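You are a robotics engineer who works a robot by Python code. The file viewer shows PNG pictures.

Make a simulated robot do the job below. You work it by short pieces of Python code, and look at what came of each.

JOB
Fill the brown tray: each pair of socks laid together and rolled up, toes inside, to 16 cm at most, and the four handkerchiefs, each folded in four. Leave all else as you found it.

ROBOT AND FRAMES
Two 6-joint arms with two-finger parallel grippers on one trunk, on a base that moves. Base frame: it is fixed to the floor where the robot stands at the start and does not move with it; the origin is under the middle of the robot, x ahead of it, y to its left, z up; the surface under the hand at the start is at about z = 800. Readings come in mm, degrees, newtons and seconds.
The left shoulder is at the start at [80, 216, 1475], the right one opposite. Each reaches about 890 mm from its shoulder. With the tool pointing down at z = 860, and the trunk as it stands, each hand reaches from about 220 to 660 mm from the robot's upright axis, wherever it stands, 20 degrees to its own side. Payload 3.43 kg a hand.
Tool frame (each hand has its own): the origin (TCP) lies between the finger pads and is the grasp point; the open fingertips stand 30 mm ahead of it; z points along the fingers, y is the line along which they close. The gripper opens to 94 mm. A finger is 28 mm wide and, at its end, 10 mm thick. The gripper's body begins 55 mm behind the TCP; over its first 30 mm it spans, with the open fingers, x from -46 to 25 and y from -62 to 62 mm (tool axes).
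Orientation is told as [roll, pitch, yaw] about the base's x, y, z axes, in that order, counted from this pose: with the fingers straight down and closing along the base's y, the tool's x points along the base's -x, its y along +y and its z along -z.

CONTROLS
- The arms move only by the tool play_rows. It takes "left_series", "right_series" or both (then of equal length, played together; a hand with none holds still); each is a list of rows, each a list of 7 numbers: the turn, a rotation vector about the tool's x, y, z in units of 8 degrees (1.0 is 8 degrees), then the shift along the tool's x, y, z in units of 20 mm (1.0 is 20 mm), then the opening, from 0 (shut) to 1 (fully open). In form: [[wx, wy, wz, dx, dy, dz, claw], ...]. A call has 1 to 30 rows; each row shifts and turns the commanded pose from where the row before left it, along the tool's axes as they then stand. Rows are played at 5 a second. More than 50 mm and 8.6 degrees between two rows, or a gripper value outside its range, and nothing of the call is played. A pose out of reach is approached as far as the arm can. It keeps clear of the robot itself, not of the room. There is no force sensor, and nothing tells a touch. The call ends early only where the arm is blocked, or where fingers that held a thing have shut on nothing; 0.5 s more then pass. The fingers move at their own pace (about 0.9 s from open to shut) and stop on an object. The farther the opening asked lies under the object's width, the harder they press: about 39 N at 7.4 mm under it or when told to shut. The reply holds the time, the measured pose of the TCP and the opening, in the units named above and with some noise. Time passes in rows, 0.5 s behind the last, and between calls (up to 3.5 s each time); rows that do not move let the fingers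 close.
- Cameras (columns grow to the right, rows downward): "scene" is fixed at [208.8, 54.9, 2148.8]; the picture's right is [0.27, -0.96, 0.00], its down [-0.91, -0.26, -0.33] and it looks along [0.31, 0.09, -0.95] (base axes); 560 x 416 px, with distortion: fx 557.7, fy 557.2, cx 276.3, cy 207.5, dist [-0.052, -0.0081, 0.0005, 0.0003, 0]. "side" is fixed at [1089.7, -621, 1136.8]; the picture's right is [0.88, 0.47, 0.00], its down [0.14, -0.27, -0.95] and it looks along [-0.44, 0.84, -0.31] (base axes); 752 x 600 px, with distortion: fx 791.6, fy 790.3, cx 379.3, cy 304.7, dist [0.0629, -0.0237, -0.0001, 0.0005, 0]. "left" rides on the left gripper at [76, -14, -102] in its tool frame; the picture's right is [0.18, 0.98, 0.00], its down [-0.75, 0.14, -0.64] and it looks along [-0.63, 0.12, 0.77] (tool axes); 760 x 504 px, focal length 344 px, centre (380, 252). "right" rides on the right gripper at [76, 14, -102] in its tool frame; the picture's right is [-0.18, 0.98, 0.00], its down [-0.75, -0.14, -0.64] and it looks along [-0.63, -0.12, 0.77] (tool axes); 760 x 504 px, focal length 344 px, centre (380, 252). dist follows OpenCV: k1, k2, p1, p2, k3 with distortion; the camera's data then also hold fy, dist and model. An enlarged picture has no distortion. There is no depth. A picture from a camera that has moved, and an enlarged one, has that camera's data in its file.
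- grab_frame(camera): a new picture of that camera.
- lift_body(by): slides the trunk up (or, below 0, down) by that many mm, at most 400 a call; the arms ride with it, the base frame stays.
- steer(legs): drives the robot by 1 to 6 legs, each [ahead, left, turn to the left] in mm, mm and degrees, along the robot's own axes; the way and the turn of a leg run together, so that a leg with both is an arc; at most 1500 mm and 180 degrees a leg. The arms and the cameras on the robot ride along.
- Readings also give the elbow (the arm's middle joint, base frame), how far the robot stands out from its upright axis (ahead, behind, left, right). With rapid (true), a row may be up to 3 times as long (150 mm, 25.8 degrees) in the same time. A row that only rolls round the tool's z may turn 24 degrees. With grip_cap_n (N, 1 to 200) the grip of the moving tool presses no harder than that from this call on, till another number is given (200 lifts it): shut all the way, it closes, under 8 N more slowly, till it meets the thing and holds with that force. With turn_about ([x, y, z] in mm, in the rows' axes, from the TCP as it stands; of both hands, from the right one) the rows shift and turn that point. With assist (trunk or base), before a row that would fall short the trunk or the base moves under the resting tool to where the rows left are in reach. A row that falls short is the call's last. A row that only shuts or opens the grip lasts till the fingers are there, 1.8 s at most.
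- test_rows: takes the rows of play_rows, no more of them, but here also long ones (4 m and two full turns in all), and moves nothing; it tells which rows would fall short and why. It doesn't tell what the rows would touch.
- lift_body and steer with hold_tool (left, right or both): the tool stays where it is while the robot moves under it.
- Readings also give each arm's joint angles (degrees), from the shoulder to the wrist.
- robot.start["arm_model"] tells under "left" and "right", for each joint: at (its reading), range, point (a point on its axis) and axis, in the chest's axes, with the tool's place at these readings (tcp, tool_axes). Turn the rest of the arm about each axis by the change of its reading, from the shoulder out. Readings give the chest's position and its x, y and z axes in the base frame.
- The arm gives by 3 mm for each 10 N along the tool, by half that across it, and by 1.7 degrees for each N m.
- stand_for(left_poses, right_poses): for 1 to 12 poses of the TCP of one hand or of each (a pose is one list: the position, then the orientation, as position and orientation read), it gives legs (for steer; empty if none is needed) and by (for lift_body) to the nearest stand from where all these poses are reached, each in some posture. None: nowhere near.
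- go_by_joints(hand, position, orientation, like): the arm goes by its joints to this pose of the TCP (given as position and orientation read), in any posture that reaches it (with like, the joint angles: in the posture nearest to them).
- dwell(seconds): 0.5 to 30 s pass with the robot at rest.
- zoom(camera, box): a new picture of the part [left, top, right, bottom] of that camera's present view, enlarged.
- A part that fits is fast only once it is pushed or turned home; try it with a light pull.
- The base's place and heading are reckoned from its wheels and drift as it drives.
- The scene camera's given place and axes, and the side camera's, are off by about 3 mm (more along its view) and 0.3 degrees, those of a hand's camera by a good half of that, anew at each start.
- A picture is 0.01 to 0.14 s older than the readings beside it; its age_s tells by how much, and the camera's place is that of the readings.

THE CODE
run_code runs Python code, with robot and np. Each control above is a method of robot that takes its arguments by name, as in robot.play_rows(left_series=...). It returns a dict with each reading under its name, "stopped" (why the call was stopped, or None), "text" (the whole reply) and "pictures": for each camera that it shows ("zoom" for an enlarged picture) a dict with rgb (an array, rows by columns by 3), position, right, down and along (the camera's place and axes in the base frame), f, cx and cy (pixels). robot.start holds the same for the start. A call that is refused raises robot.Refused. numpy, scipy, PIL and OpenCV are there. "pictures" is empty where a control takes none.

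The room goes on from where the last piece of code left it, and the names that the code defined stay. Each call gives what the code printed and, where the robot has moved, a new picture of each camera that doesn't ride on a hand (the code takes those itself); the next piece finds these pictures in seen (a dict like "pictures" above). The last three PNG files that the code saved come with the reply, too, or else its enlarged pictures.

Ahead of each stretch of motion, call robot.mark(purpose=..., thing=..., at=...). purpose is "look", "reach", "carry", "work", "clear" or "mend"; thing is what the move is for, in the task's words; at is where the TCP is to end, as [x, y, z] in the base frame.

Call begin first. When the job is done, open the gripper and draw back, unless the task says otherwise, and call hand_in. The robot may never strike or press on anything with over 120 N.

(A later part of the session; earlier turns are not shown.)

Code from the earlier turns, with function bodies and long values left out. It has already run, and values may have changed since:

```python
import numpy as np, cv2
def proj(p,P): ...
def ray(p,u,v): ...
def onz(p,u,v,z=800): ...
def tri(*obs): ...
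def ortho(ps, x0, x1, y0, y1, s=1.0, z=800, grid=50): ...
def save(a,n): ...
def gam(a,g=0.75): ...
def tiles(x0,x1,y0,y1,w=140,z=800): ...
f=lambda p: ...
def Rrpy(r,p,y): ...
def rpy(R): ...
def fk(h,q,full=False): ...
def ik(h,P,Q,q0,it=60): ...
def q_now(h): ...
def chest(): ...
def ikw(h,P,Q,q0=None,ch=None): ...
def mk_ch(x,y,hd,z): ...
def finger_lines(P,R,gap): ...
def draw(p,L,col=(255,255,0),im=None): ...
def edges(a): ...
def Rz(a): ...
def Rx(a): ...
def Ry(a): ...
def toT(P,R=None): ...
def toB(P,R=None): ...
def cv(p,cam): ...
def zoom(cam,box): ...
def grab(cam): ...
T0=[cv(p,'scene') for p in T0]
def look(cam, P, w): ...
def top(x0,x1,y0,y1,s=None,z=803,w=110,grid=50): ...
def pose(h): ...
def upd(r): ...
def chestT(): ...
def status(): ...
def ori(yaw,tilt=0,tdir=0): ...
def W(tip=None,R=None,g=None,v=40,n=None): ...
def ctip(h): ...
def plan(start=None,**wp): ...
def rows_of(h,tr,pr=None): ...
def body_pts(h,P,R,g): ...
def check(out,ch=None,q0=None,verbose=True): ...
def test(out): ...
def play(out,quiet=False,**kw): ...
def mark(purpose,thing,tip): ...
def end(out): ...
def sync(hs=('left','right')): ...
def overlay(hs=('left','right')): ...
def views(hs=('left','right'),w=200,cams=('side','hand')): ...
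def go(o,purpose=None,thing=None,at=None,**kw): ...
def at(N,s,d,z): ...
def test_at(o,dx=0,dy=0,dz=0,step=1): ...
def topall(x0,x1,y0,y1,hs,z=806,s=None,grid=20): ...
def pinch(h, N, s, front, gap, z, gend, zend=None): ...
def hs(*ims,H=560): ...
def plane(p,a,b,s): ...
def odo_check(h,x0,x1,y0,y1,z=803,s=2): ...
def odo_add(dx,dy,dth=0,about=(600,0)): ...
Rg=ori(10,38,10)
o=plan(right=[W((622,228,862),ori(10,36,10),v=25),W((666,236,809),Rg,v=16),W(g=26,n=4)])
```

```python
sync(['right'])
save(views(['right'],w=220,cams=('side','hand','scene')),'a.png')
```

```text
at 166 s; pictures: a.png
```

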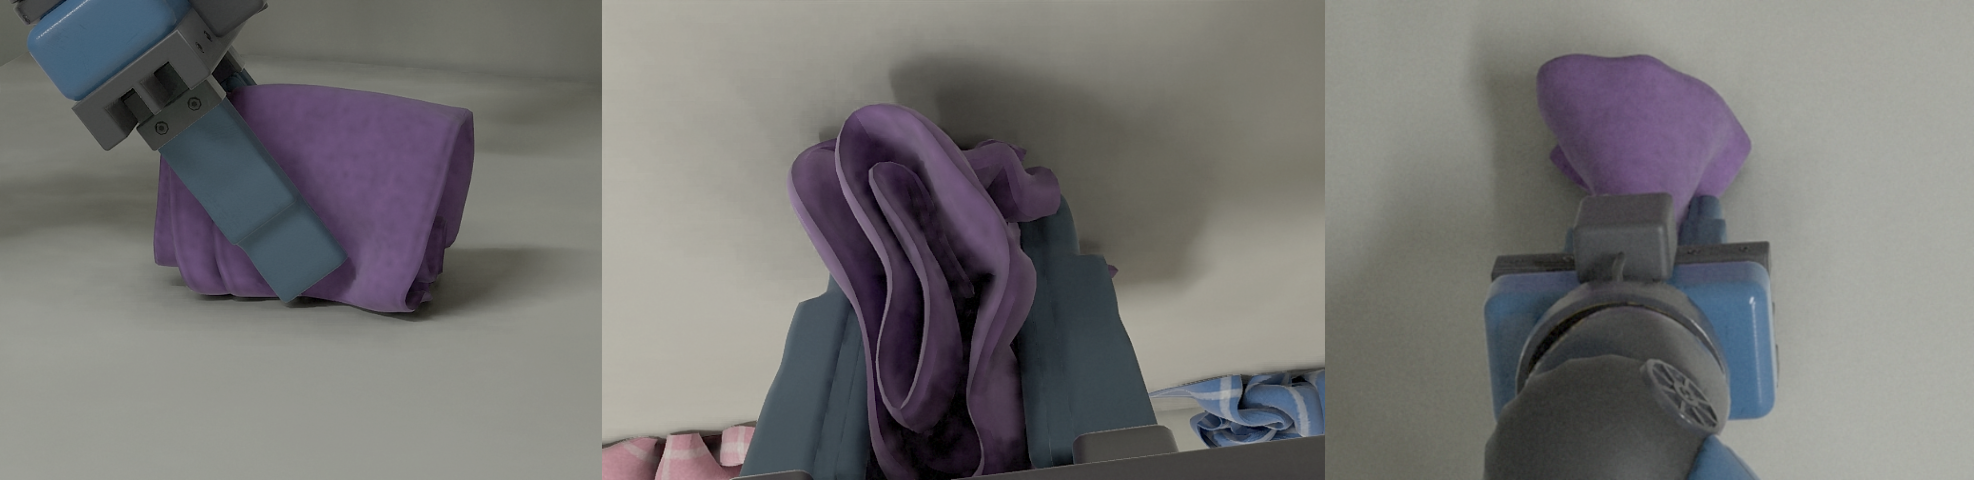

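```python
d=np.array([212-170,-135-135.5,-66])
o=plan(right=[W(g=20,n=1.5),W((672,225,880),v=25),W((740,30,985),ori(4,38,4),v=42),W(np.array([880,-480,935])-d,ori(0,38,0),v=42)],
 left=[W(),W(),W((690,370,950),ori(0,20,0)),W(np.array([800,90,920])-d,ori(0,32,0),60)])
go(o,'carry','purple sock roll',(1015,-482,815))
save(views(['right'],w=220,cams=('side','hand')),'a.png')
```

```text
right 17 rows; ikerr 0.0 [] qmin [-47.   5.  83. -25. -86. -14.] qmax [ 16.  22. 117.  10. -60.  43.] maxdq 7.0 {'table': 41, 'fing': 1, 'wall': 296, 'back': 260, 'shelf': 95}
left 17 rows; ikerr 0.0 [] qmin [   2.    4.  111.    1. -112.   -3.] qmax [ 13.  10. 118.  12. -93.  -1.] maxdq 2.0 {'table': 165, 'fing': 97, 'wall': 103, 'back': 339, 'shelf': 116}
 hands apart 59
left tip [757.4 361.7 986.3] rpy [ -0.2 -31.7   0.2] gap 59.4 err [-0.5  1.2  0.4] 0.4 q [  2.4  10.2 114.9   1.1 -93.3  -1.3]
right tip [ 839.  -209.5  999.3] rpy [ -0.1 -38.1   0.2] gap 22.4 err [ 1.   0.  -1.7] 0.2 q [ 15.5  21.8  97.5  10.  -82.3 -14.3]
chest [ 170.4  135.1 1384.5] t 170.9 stopped None out [680.0, 400.0, 360.0, 390.0]
at 171 s; pictures: scene, side, a.png
```

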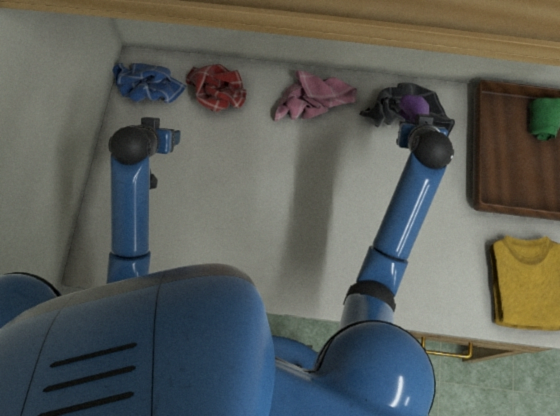

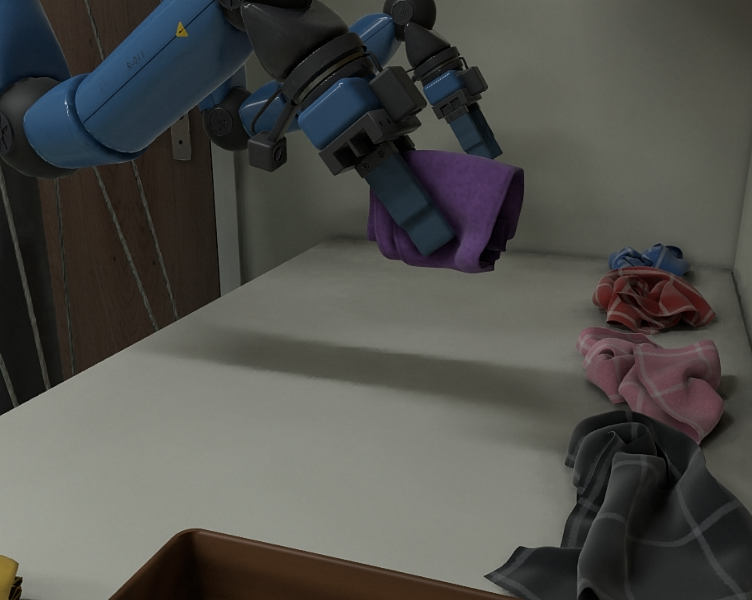

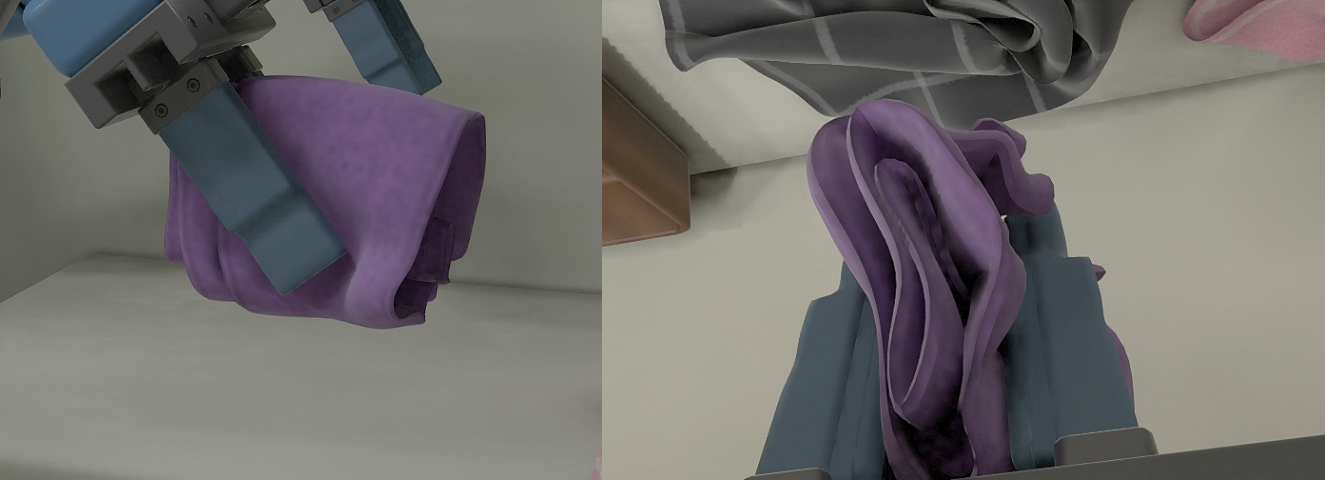

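```python
PL1=grab('left');PL1z=[zoom('left',b) for b in([250,0,490,160],[450,0,700,170])]
save(np.vstack([gam(PL1['rgb'])]+[gam(p['rgb']) for p in PL1z]),'a.png')
r=robot.steer(legs=[[43,-274,0]]);upd(r)
r=robot.lift_body(by=-66);upd(r);sync();status()
save(overlay(['left']),'b.png')
A=ortho(T0,850,1130,-450,450,1.6,z=803,grid=0);o_=gam(A,.6).copy()
save(np.vstack([gam(ortho(p,850,1130,-700,300,1.5,z=803),.6) for p in(T0,grab('left'),grab('right'))]),'c.png')
```

```text
left tip [798.4  85.1 920.6] rpy [ -0.2 -31.8   0.4] gap 59.4 err [0. 0. 0.] 0.0 q [  2.3  10.2 114.8   1.  -93.2  -1.2]
right tip [ 881.4 -485.2  933.9] rpy [ -0.1 -38.1   0.4] gap 22.4 err [0. 0. 0.] 0.0 q [ 15.5  21.8  97.5   9.9 -82.3 -14.2]
chest [ 211.7 -142.9 1318.8] t 175.5 stopped None out [680.0, 390.0, 370.0, 390.0]
at 176 s; pictures: scene, side, a.png, b.png, c.png
```

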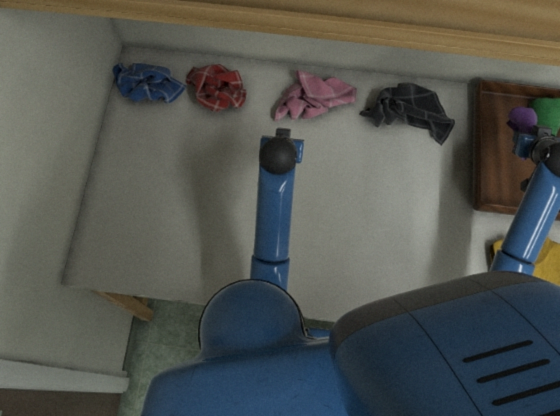

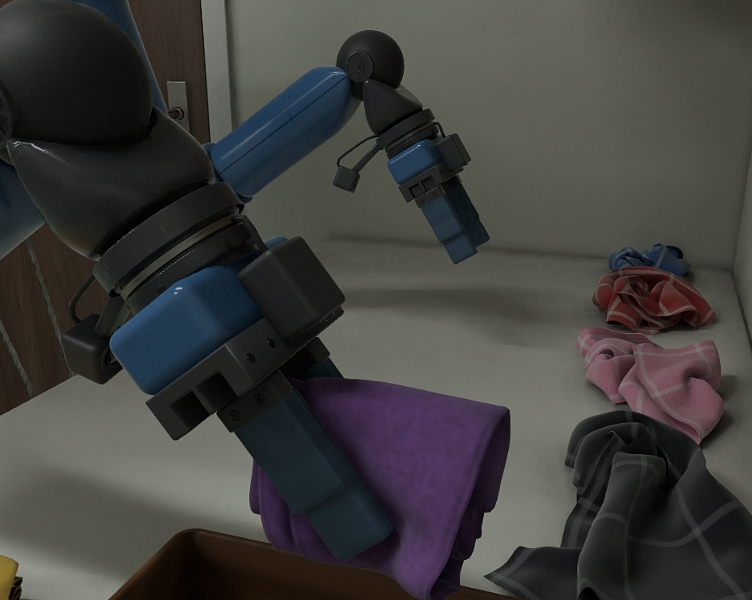

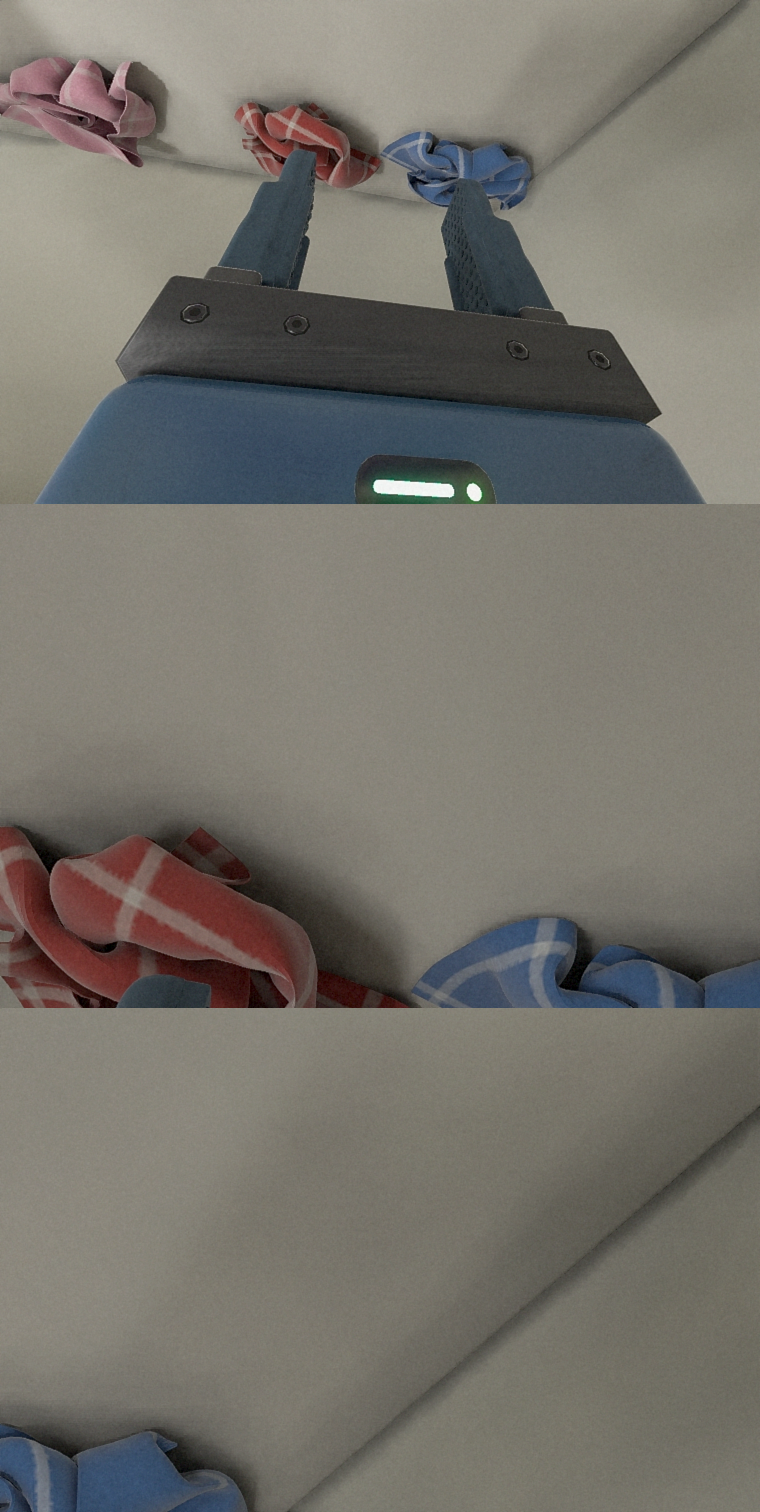

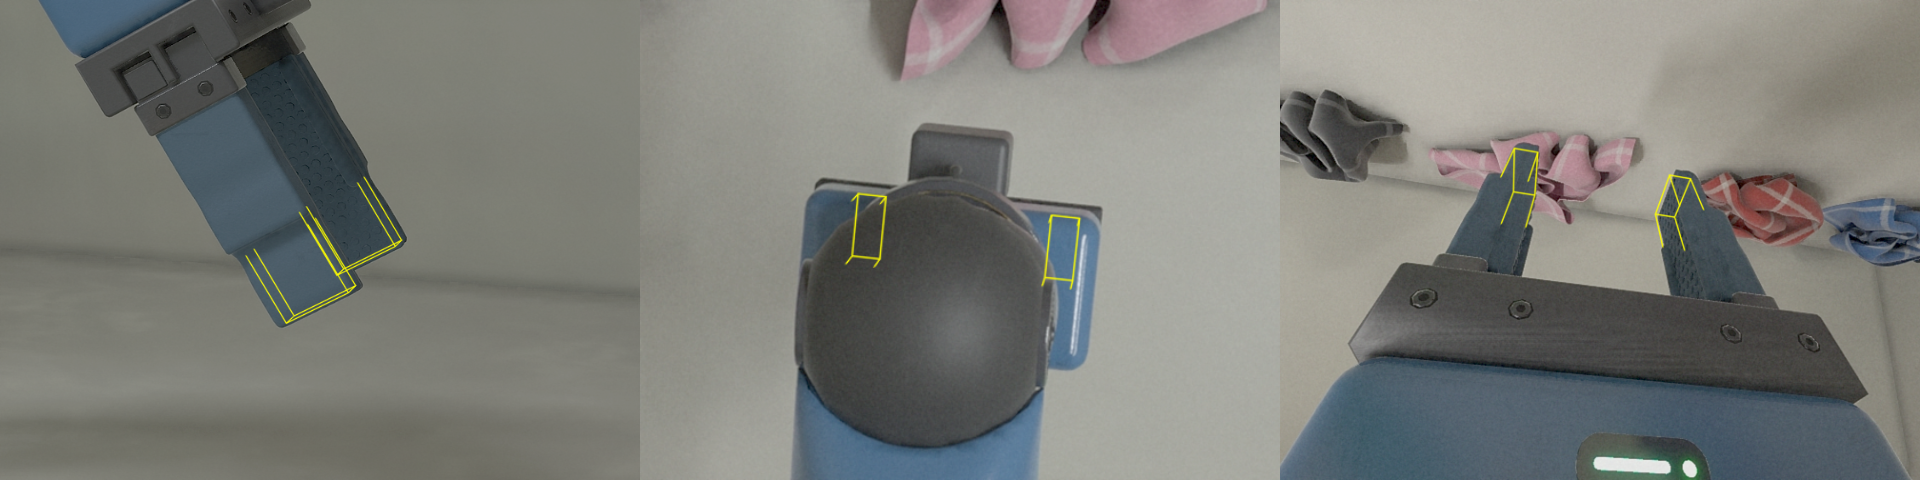

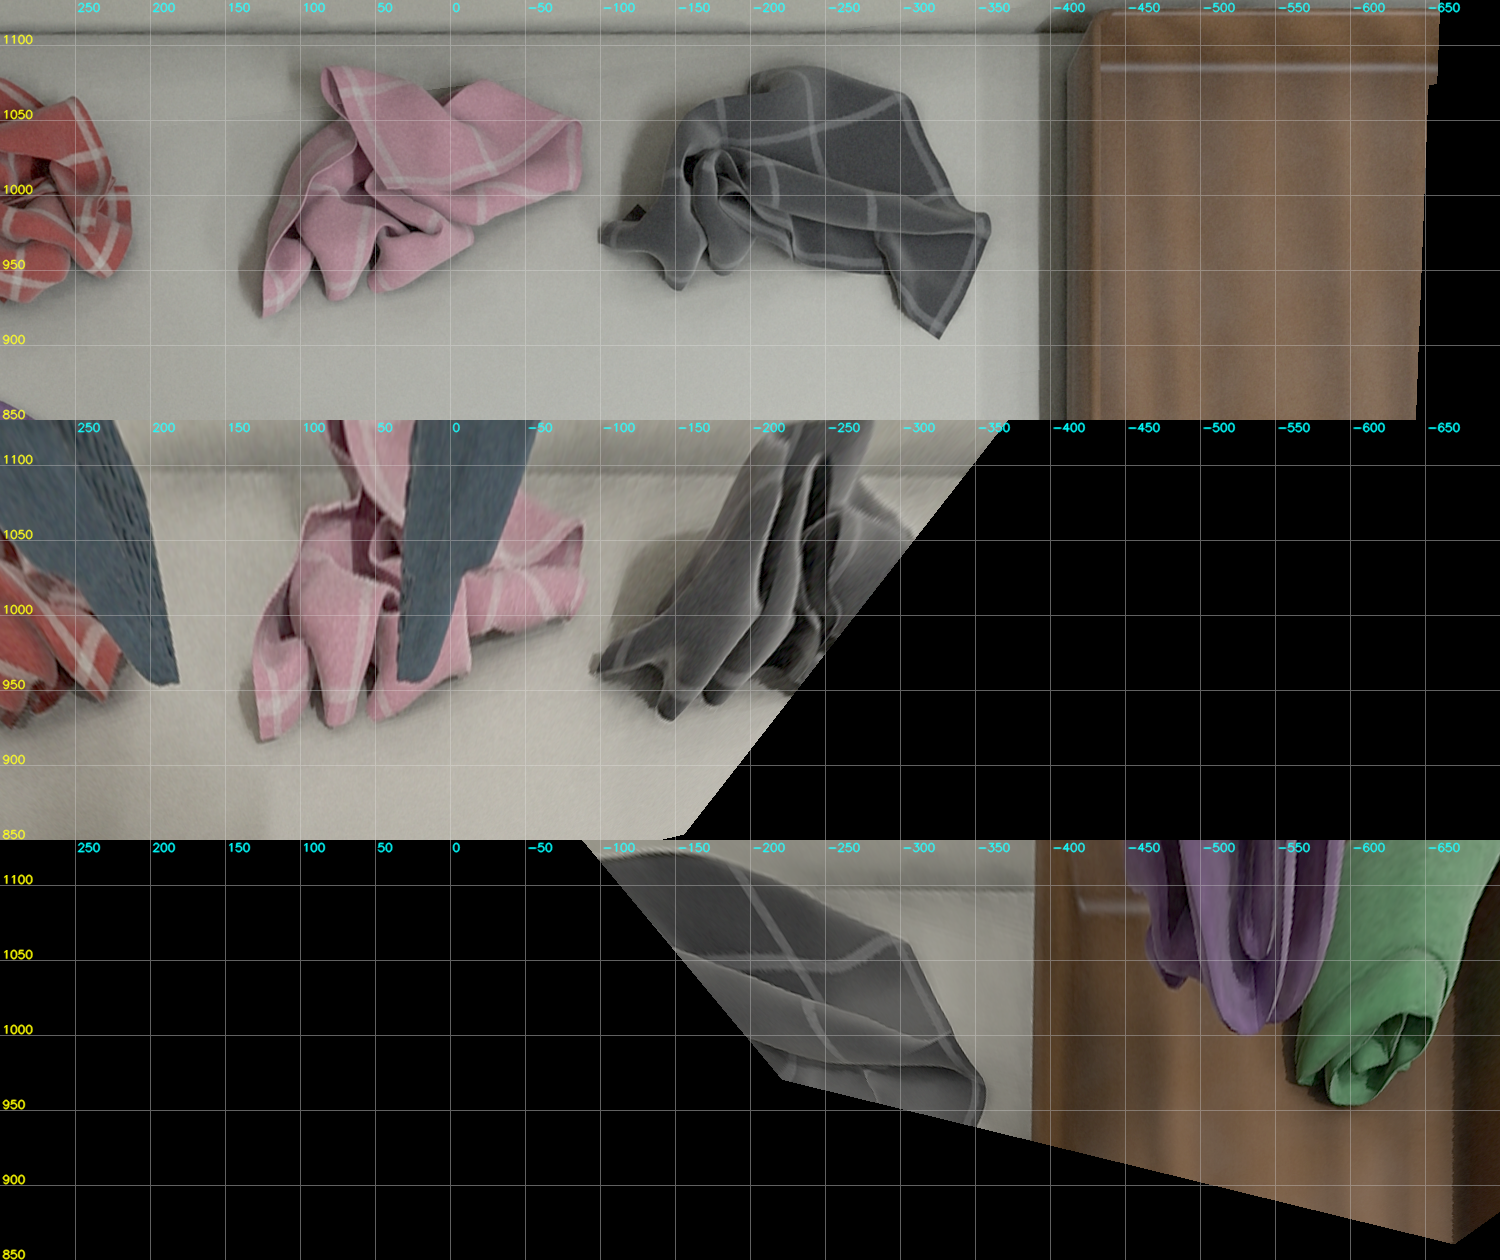

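```python
odo_add(2,-2)
o=plan(right=[W((975,-493,880),ori(0,38,0),v=28),W((1008,-494,817),v=16),W(g=84,n=5),W((975,-492,882),v=22),W((880,-420,925),ori(15,28,0),g=50,v=35)]);go(o,'carry','purple sock roll',(1008,-494,817))
save(hs(gam(grab('right')['rgb'],.7),gam(look('scene',(980,-560,820),300)['rgb'],.6)),'a.png')
```

```text
right 21 rows; ikerr 0.0 [] qmin [  7.  25.  38.   3. -92. -21.] qmax [ 15.  44.  95.  11. -45. -14.] maxdq 10.0 {'table': 49, 'fing': 9, 'wall': 911, 'back': 90, 'shelf': 146}
left tip [800.   83.2 920.3] rpy [ -0.3 -31.8   0.4] gap 59.4 err [-0.4  0.2 -0.3] 0.1 q [  2.3  10.1 114.8   1.  -93.2  -1.2]
right tip [ 879.7 -420.3  925.2] rpy [ -8.  -27.   16.9] gap 50.2 err [-0.4 -0.2  0.2] 0.2 q [  6.7  25.1  94.8   3.1 -92.  -21.1]
chest [ 213.2 -144.5 1318.8] t 185.6 stopped None out [690.0, 390.0, 370.0, 380.0]
at 186 s; pictures: scene, side, a.png
```

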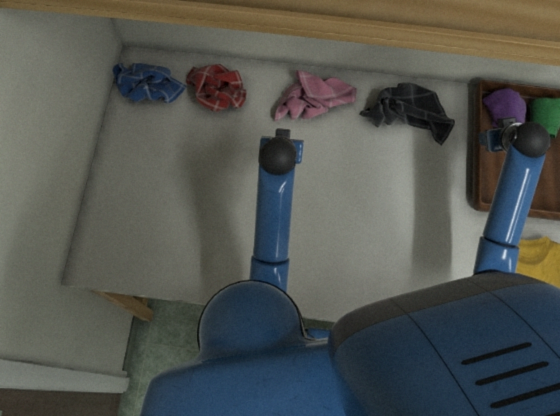

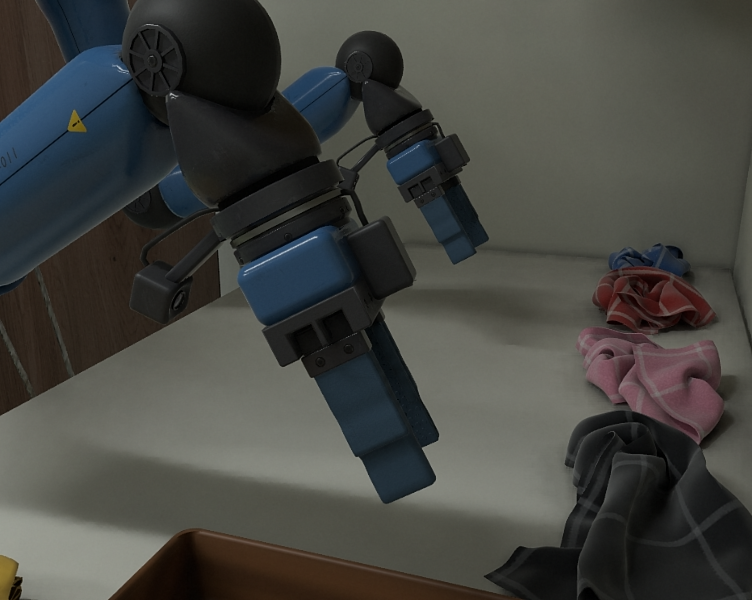

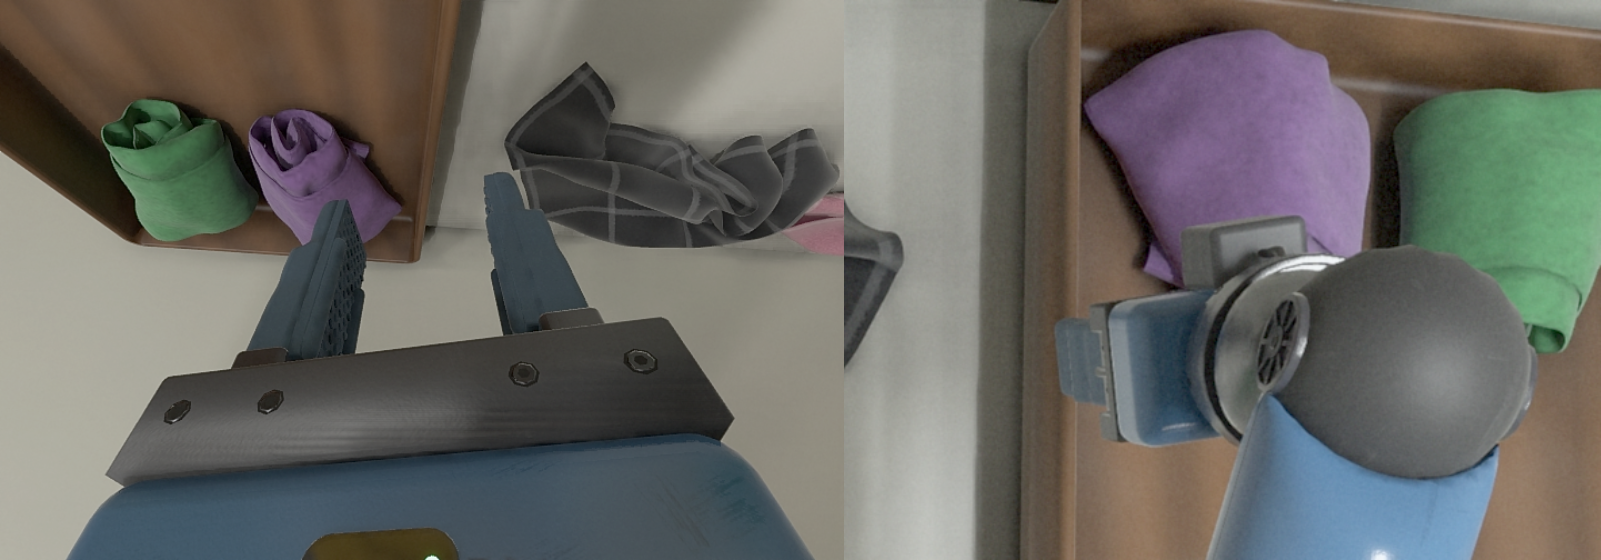

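```python
def norm(a,lo=1,hi=99.5,g=.8):
    a=a.astype(np.float32);l,h=np.percentile(a,lo),np.percentile(a,hi);return (255*np.clip((a-l*.7)/(h-l*.7),0,1)**g).astype(np.uint8)
pr=zoom('right',[440,30,760,243]);ps=look('scene',(990,-225,820),290);pd=look('side',(970,-240,820),260)
save(np.vstack([hs(gam(pr['rgb'],.65),gam(ps['rgb'],.5)),]),'a.png');save(gam(pd['rgb'],.55),'b.png')
print(tri((pr,*[(588-440*0+0,0)][0]),(ps,0,0)) if 0 else '')
save(hs(gam(ortho(ps,880,1020,-380,-260,5,z=802,grid=10),.55),gam(ortho(pr,880,1020,-380,-260,5,z=802,grid=10),.6),gam(ortho(pd,880,1020,-380,-260,5,z=802,grid=10),.55),H=700),'c.png')
```

```text
at 186 s; pictures: a.png, b.png, c.png
```

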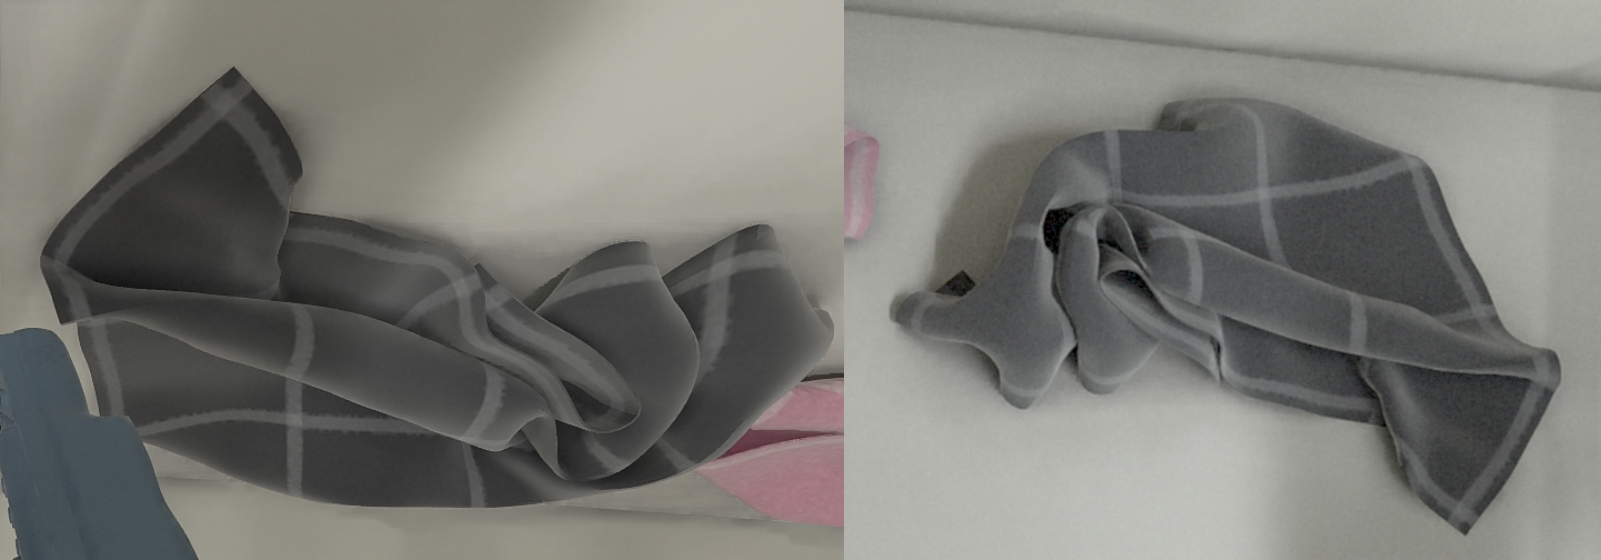

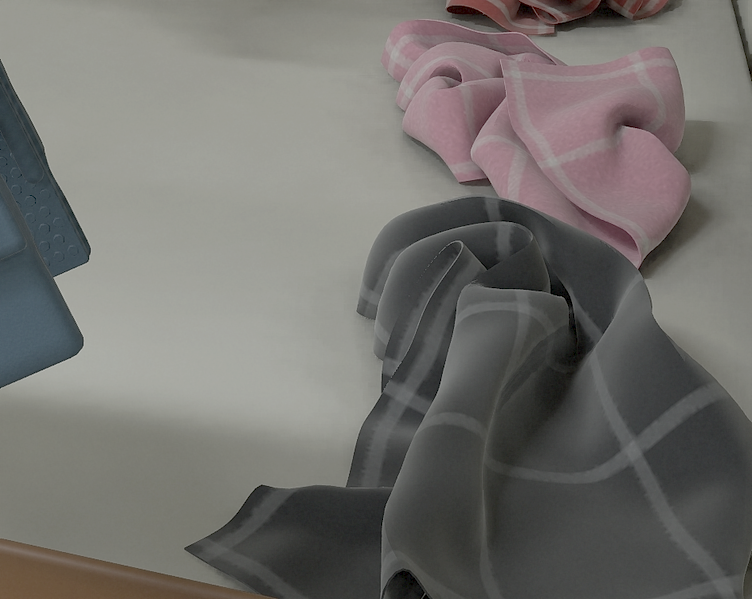

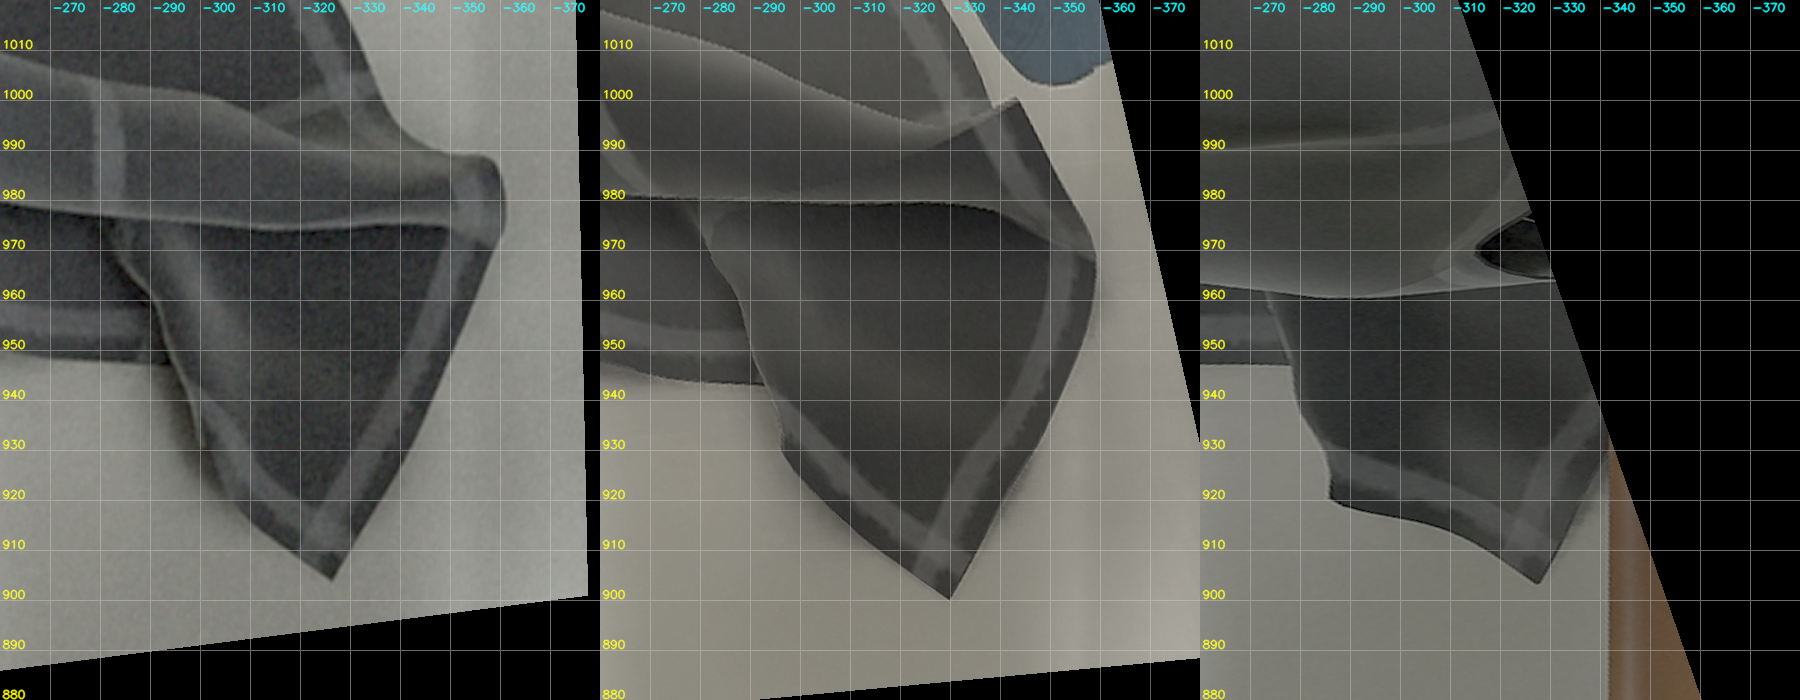

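```python
odo_add(3,2)
mark('reach','grey handkerchief',(915,-326,800))
r=robot.lift_body(by=-40);upd(r);sync()
C=np.array([903,-328,0.]);a1=8;s1=np.array([np.cos(np.radians(a1)),np.sin(np.radians(a1)),0])
o=plan(right=[W((900,-345,865),ori(80,8,0),42,v=30),W(at(C,s1,11,830),ori(98),40,v=20),W(at(C,s1,11,799.5),v=14)]);go(o)
save(views(['right']),'a.png')
```

```text
right 13 rows; ikerr 0.0 [] qmin [  -3.   27.   38.   -0. -102.  -95.] qmax [  6.  51.  93.   4. -89. -28.] maxdq 10.0 {'table': 84, 'fing': 0, 'wall': 862, 'back': 129, 'shelf': 175}
left tip [802.5  84.7 880.8] rpy [ -0.2 -31.8   0.4] gap 59.4 err [-0.7 -0.1 -0.5] 0.0 q [  2.3  10.1 115.    1.  -93.4  -1.2]
right tip [ 914.2 -326.   800.9] rpy [ 0.1 -0.1 97.8] gap 40.3 err [0.4 0.5 1.4] 0.2 q [ -3.4  50.7  38.5   0.1 -89.3 -94.8]
chest [ 216.  -142.8 1278.4] t 189.6 stopped None out [750.0, 390.0, 370.0, 380.0]
at 190 s; pictures: scene, side, a.png
```

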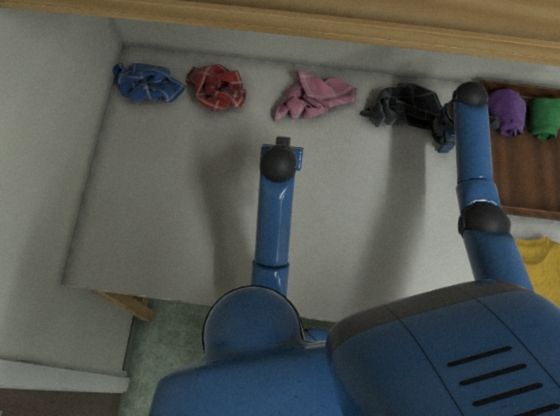

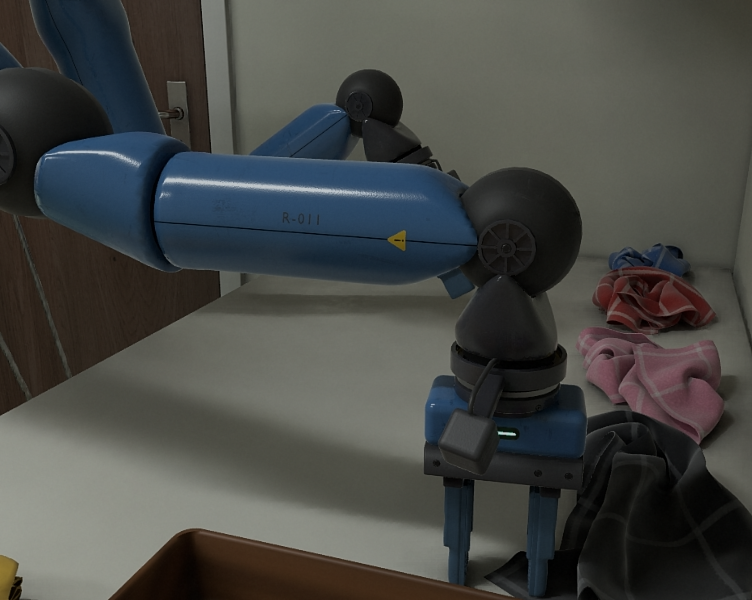

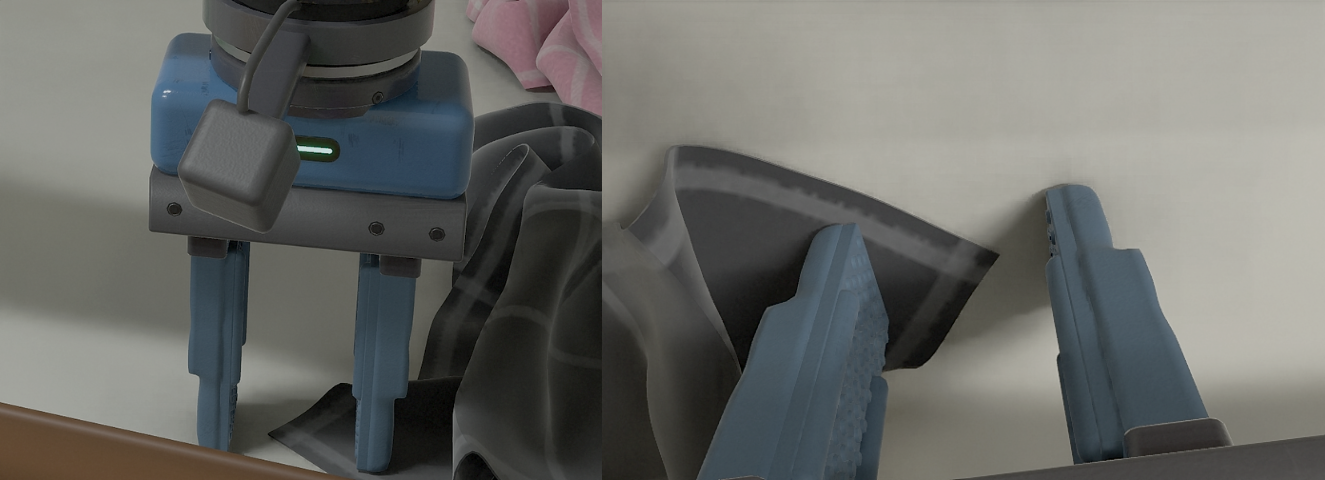

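```python
o=plan(right=[W(g=0,n=1)]);go(o)
save(views(['right'],w=130),'a.png')
```

```text
right 1 rows; ikerr 0.0 [] qmin [ -3.  51.  38.   0. -89. -95.] qmax [ -3.  51.  38.   0. -89. -95.] maxdq 0.0 {'table': 84, 'fing': 0, 'wall': 862, 'back': 129, 'shelf': 220}
left tip [802.6  84.8 880.5] rpy [ -0.2 -31.8   0.4] gap 59.4 err [-0.6 -0.  -0.8] 0.0 q [  2.3  10.1 115.    1.  -93.4  -1.2]
right tip [ 914.2 -325.9  801. ] rpy [-0.2 -0.  97.8] gap 1.7 err [0.2 0.6 1.5] 0.3 q [ -3.4  50.2  39.5   0.1 -89.5 -94.8]
chest [ 216.3 -142.7 1278.2] t 190.5 stopped None out [750.0, 390.0, 370.0, 380.0]
at 191 s; pictures: scene, side, a.png
```

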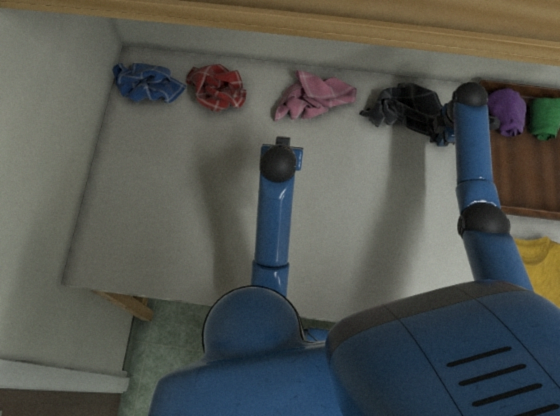

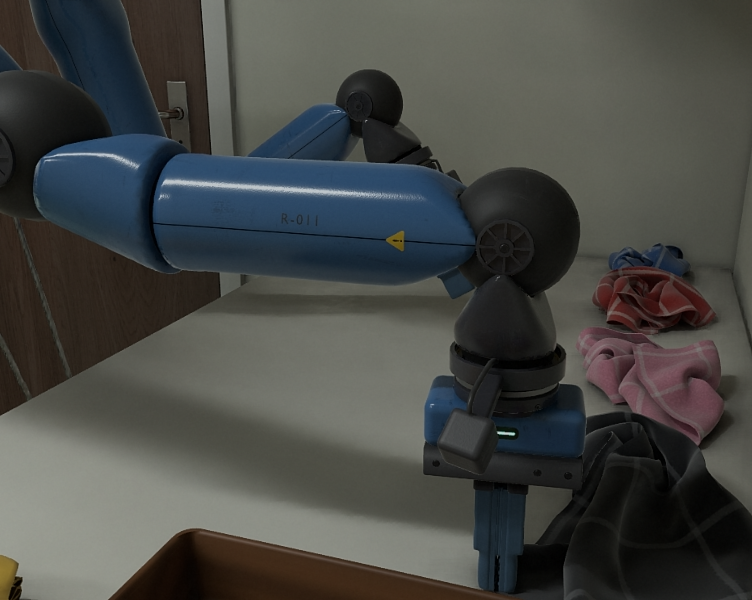

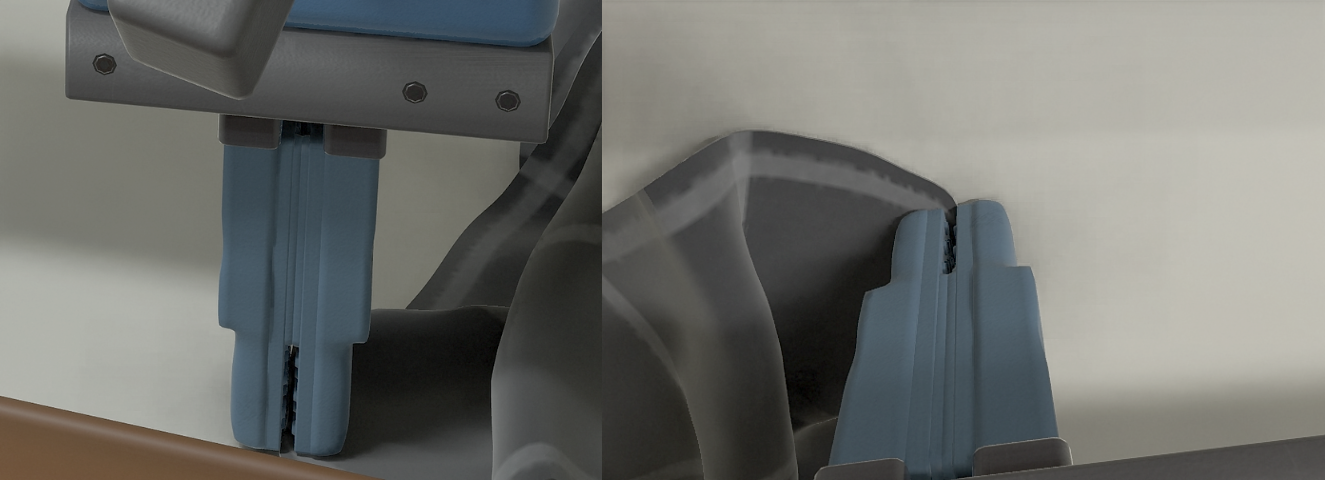

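```python
o=plan(right=[W((895,-322,850),ori(98,5,20),v=25),W((790,-270,930),ori(98,35,40),v=35),W((700,-235,1000),ori(98,62,45),v=35)],
 left=[W(),W((760,60,870),ori(-25,40,-25)),W((690,20,850),ori(-55,50,-55),70)])
check(o);test(o)
for tz in (1480,):
  for tip,R in(((700,-235,1200),ori(98,62,45)),((700,-280,1130),ori(90,55,50)),((700,-280,1130),ori(90,45,0))):
    print('R',ik('right',np.array(tip)-30*R[:,2]-[216,-143,tz],R,q_now('right')))
  for tip,R in(((690,-180,930),ori(-60,70,-60)),((690,-180,930),ori(-90,70,-90)),((700,0,1130),ori(-60,55,-60)),((700,0,1130),ori(-90,55,-90)),((700,0,1130),ori(-90,45,-30))):
    print('L',ik('left',np.array(tip)-30*R[:,2]-[216,-143,tz],R,q_now('left')))
```

```text
right 11 rows; ikerr 0.0 [] qmin [  -3.   -5.   51.    1. -105.  -95.] qmax [  5.  46. 139.  43. -86. -85.] maxdq 13.0 {'table': 55, 'fing': 21, 'wall': 816, 'back': 137, 'shelf': 158}
left 11 rows; ikerr 0.0 [] qmin [  2.  -6. 115.   1. -93. -62.] qmax [ 19.  10. 121.  47. -87.  -1.] maxdq 8.0 {'table': 49, 'fing': 40, 'wall': 368, 'back': 293, 'shelf': 201}
 hands apart 254
TEST: every row is in reach
R (array([  5.11,  -5.09, 139.2 ,  42.81, -85.44, -86.55]), np.float64(0.0002668375694899536))
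R (array([ 13.78,  -4.91, 129.32,  47.31, -91.47, -87.76]), np.float64(0.004874224027286803))
R (array([-18.3 ,  -7.95, 138.87, -12.85, -87.48, -76.27]), np.float64(0.0003183019900082395))
L (array([-12.17,  -7.62,  84.95,  74.32, -46.32, -88.56]), np.float64(0.01658444867881251))
L (array([  -4.59,    9.93,   64.81,   71.68,  -80.64, -102.93]), np.float64(0.0005837320057908955))
L (array([ 17.01,   0.17, 123.82,  54.06, -99.67, -55.02]), np.float64(6.309343226225083e-05))
L (array([  16.59,   14.73,  105.12,   64.1 , -115.  ,  -72.27]), np.float64(21.13551672193909))
L (array([  2.32,  -6.38, 137.35,  22.21, -90.72, -83.8 ]), np.float64(0.00261865055666519))
at 191 s; pictures: scene, side
```

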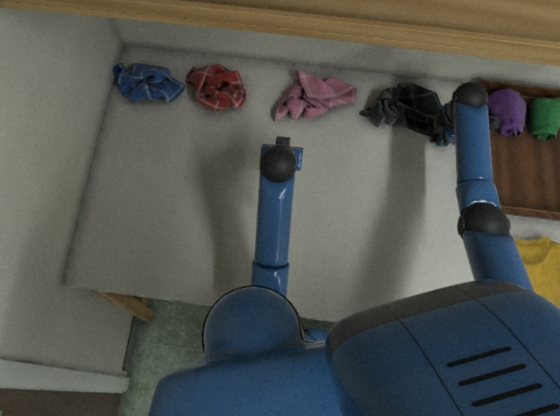

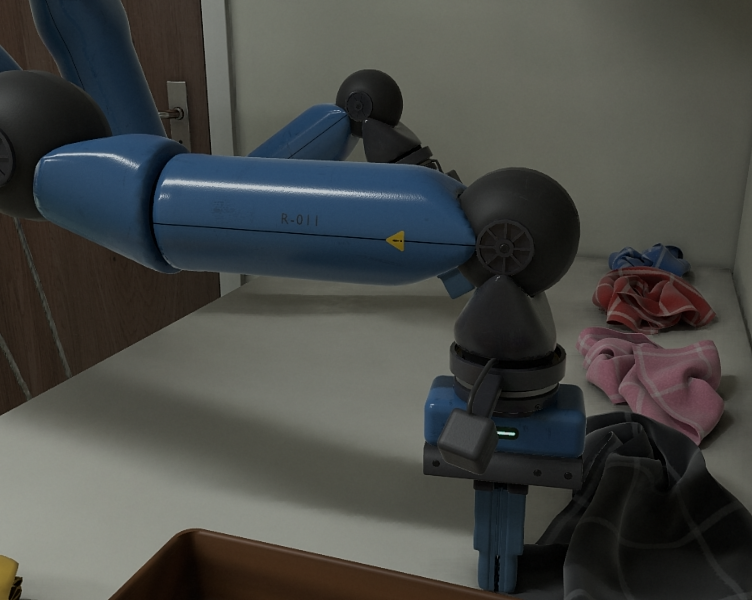

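```python
o=plan(right=[W((895,-322,850),ori(98,5,20),v=25),W((790,-270,930),ori(98,35,40),v=35),W((700,-235,1000),ori(98,62,45),v=35)],
 left=[W(),W((750,50,905),ori(-25,42,-25)),W((670,10,935),ori(-55,55,-55),70)])
go(o,'work','grey handkerchief',(700,-235,1205))
r=robot.lift_body(by=205,hold_tool='left');upd(r);sync();status()
def rot180(a): return a[::-1,::-1].copy()
pd=look('side',(700,-235,990),560);pl=grab('left');ps=look('scene',(700,-235,950),350);pr=grab('right')
save(np.vstack([hs(gam(pd['rgb'],.55),gam(pl['rgb'],.65)),hs(gam(ps['rgb'],.55),gam(pr['rgb'],.65))[:,:hs(pd['rgb'],pl['rgb']).shape[1]]]),'a.png')
```

```text
right 11 rows; ikerr 0.0 [] qmin [  -3.   -5.   51.    1. -106.  -95.] qmax [  5.  46. 139.  43. -86. -85.] maxdq 13.0 {'table': 55, 'fing': 21, 'wall': 816, 'back': 137, 'shelf': 157}
left 11 rows; ikerr 0.0 [] qmin [  2.  -6. 115.   1. -99. -53.] qmax [ 20.  10. 132.  53. -90.  -1.] maxdq 8.0 {'table': 52, 'fing': 74, 'wall': 368, 'back': 294, 'shelf': 201}
 hands apart 216
left tip [669.   10.3 934.7] rpy [  0.3 -55.  -55.3] gap 70.6 err [-1.   0.3 -0.3] 0.2 q [ 20.6  -6.1 131.8  53.4 -99.5 -52.9]
right tip [ 700.  -234.7 1000. ] rpy [-56.1 -31.9 115.4] gap 1.7 err [-0.   0.4  0.1] 0.3 q [  4.5  -4.6 139.3  42.4 -85.9 -86.1]
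chest [ 216.2 -142.9 1278.2] t 193.7 stopped None out [500.0, 390.0, 370.0, 380.0]
left tip [669.9  10.1 933.7] rpy [  0.3 -55.  -55.3] gap 70.6 err [0. 0. 0.] 0.0 q [ 20.5 -11.7  98.8  54.6 -76.1 -83.9]
right tip [ 699.8 -234.5 1204.5] rpy [-56.2 -32.4 115.5] gap 1.7 err [0. 0. 0.] 0.0 q [  4.6  -4.8 139.1  42.8 -85.6 -86.1]
chest [ 216.5 -142.9 1483.6] t 197.3 stopped None out [500.0, 390.0, 380.0, 380.0]
at 198 s; pictures: scene, side, a.png
```

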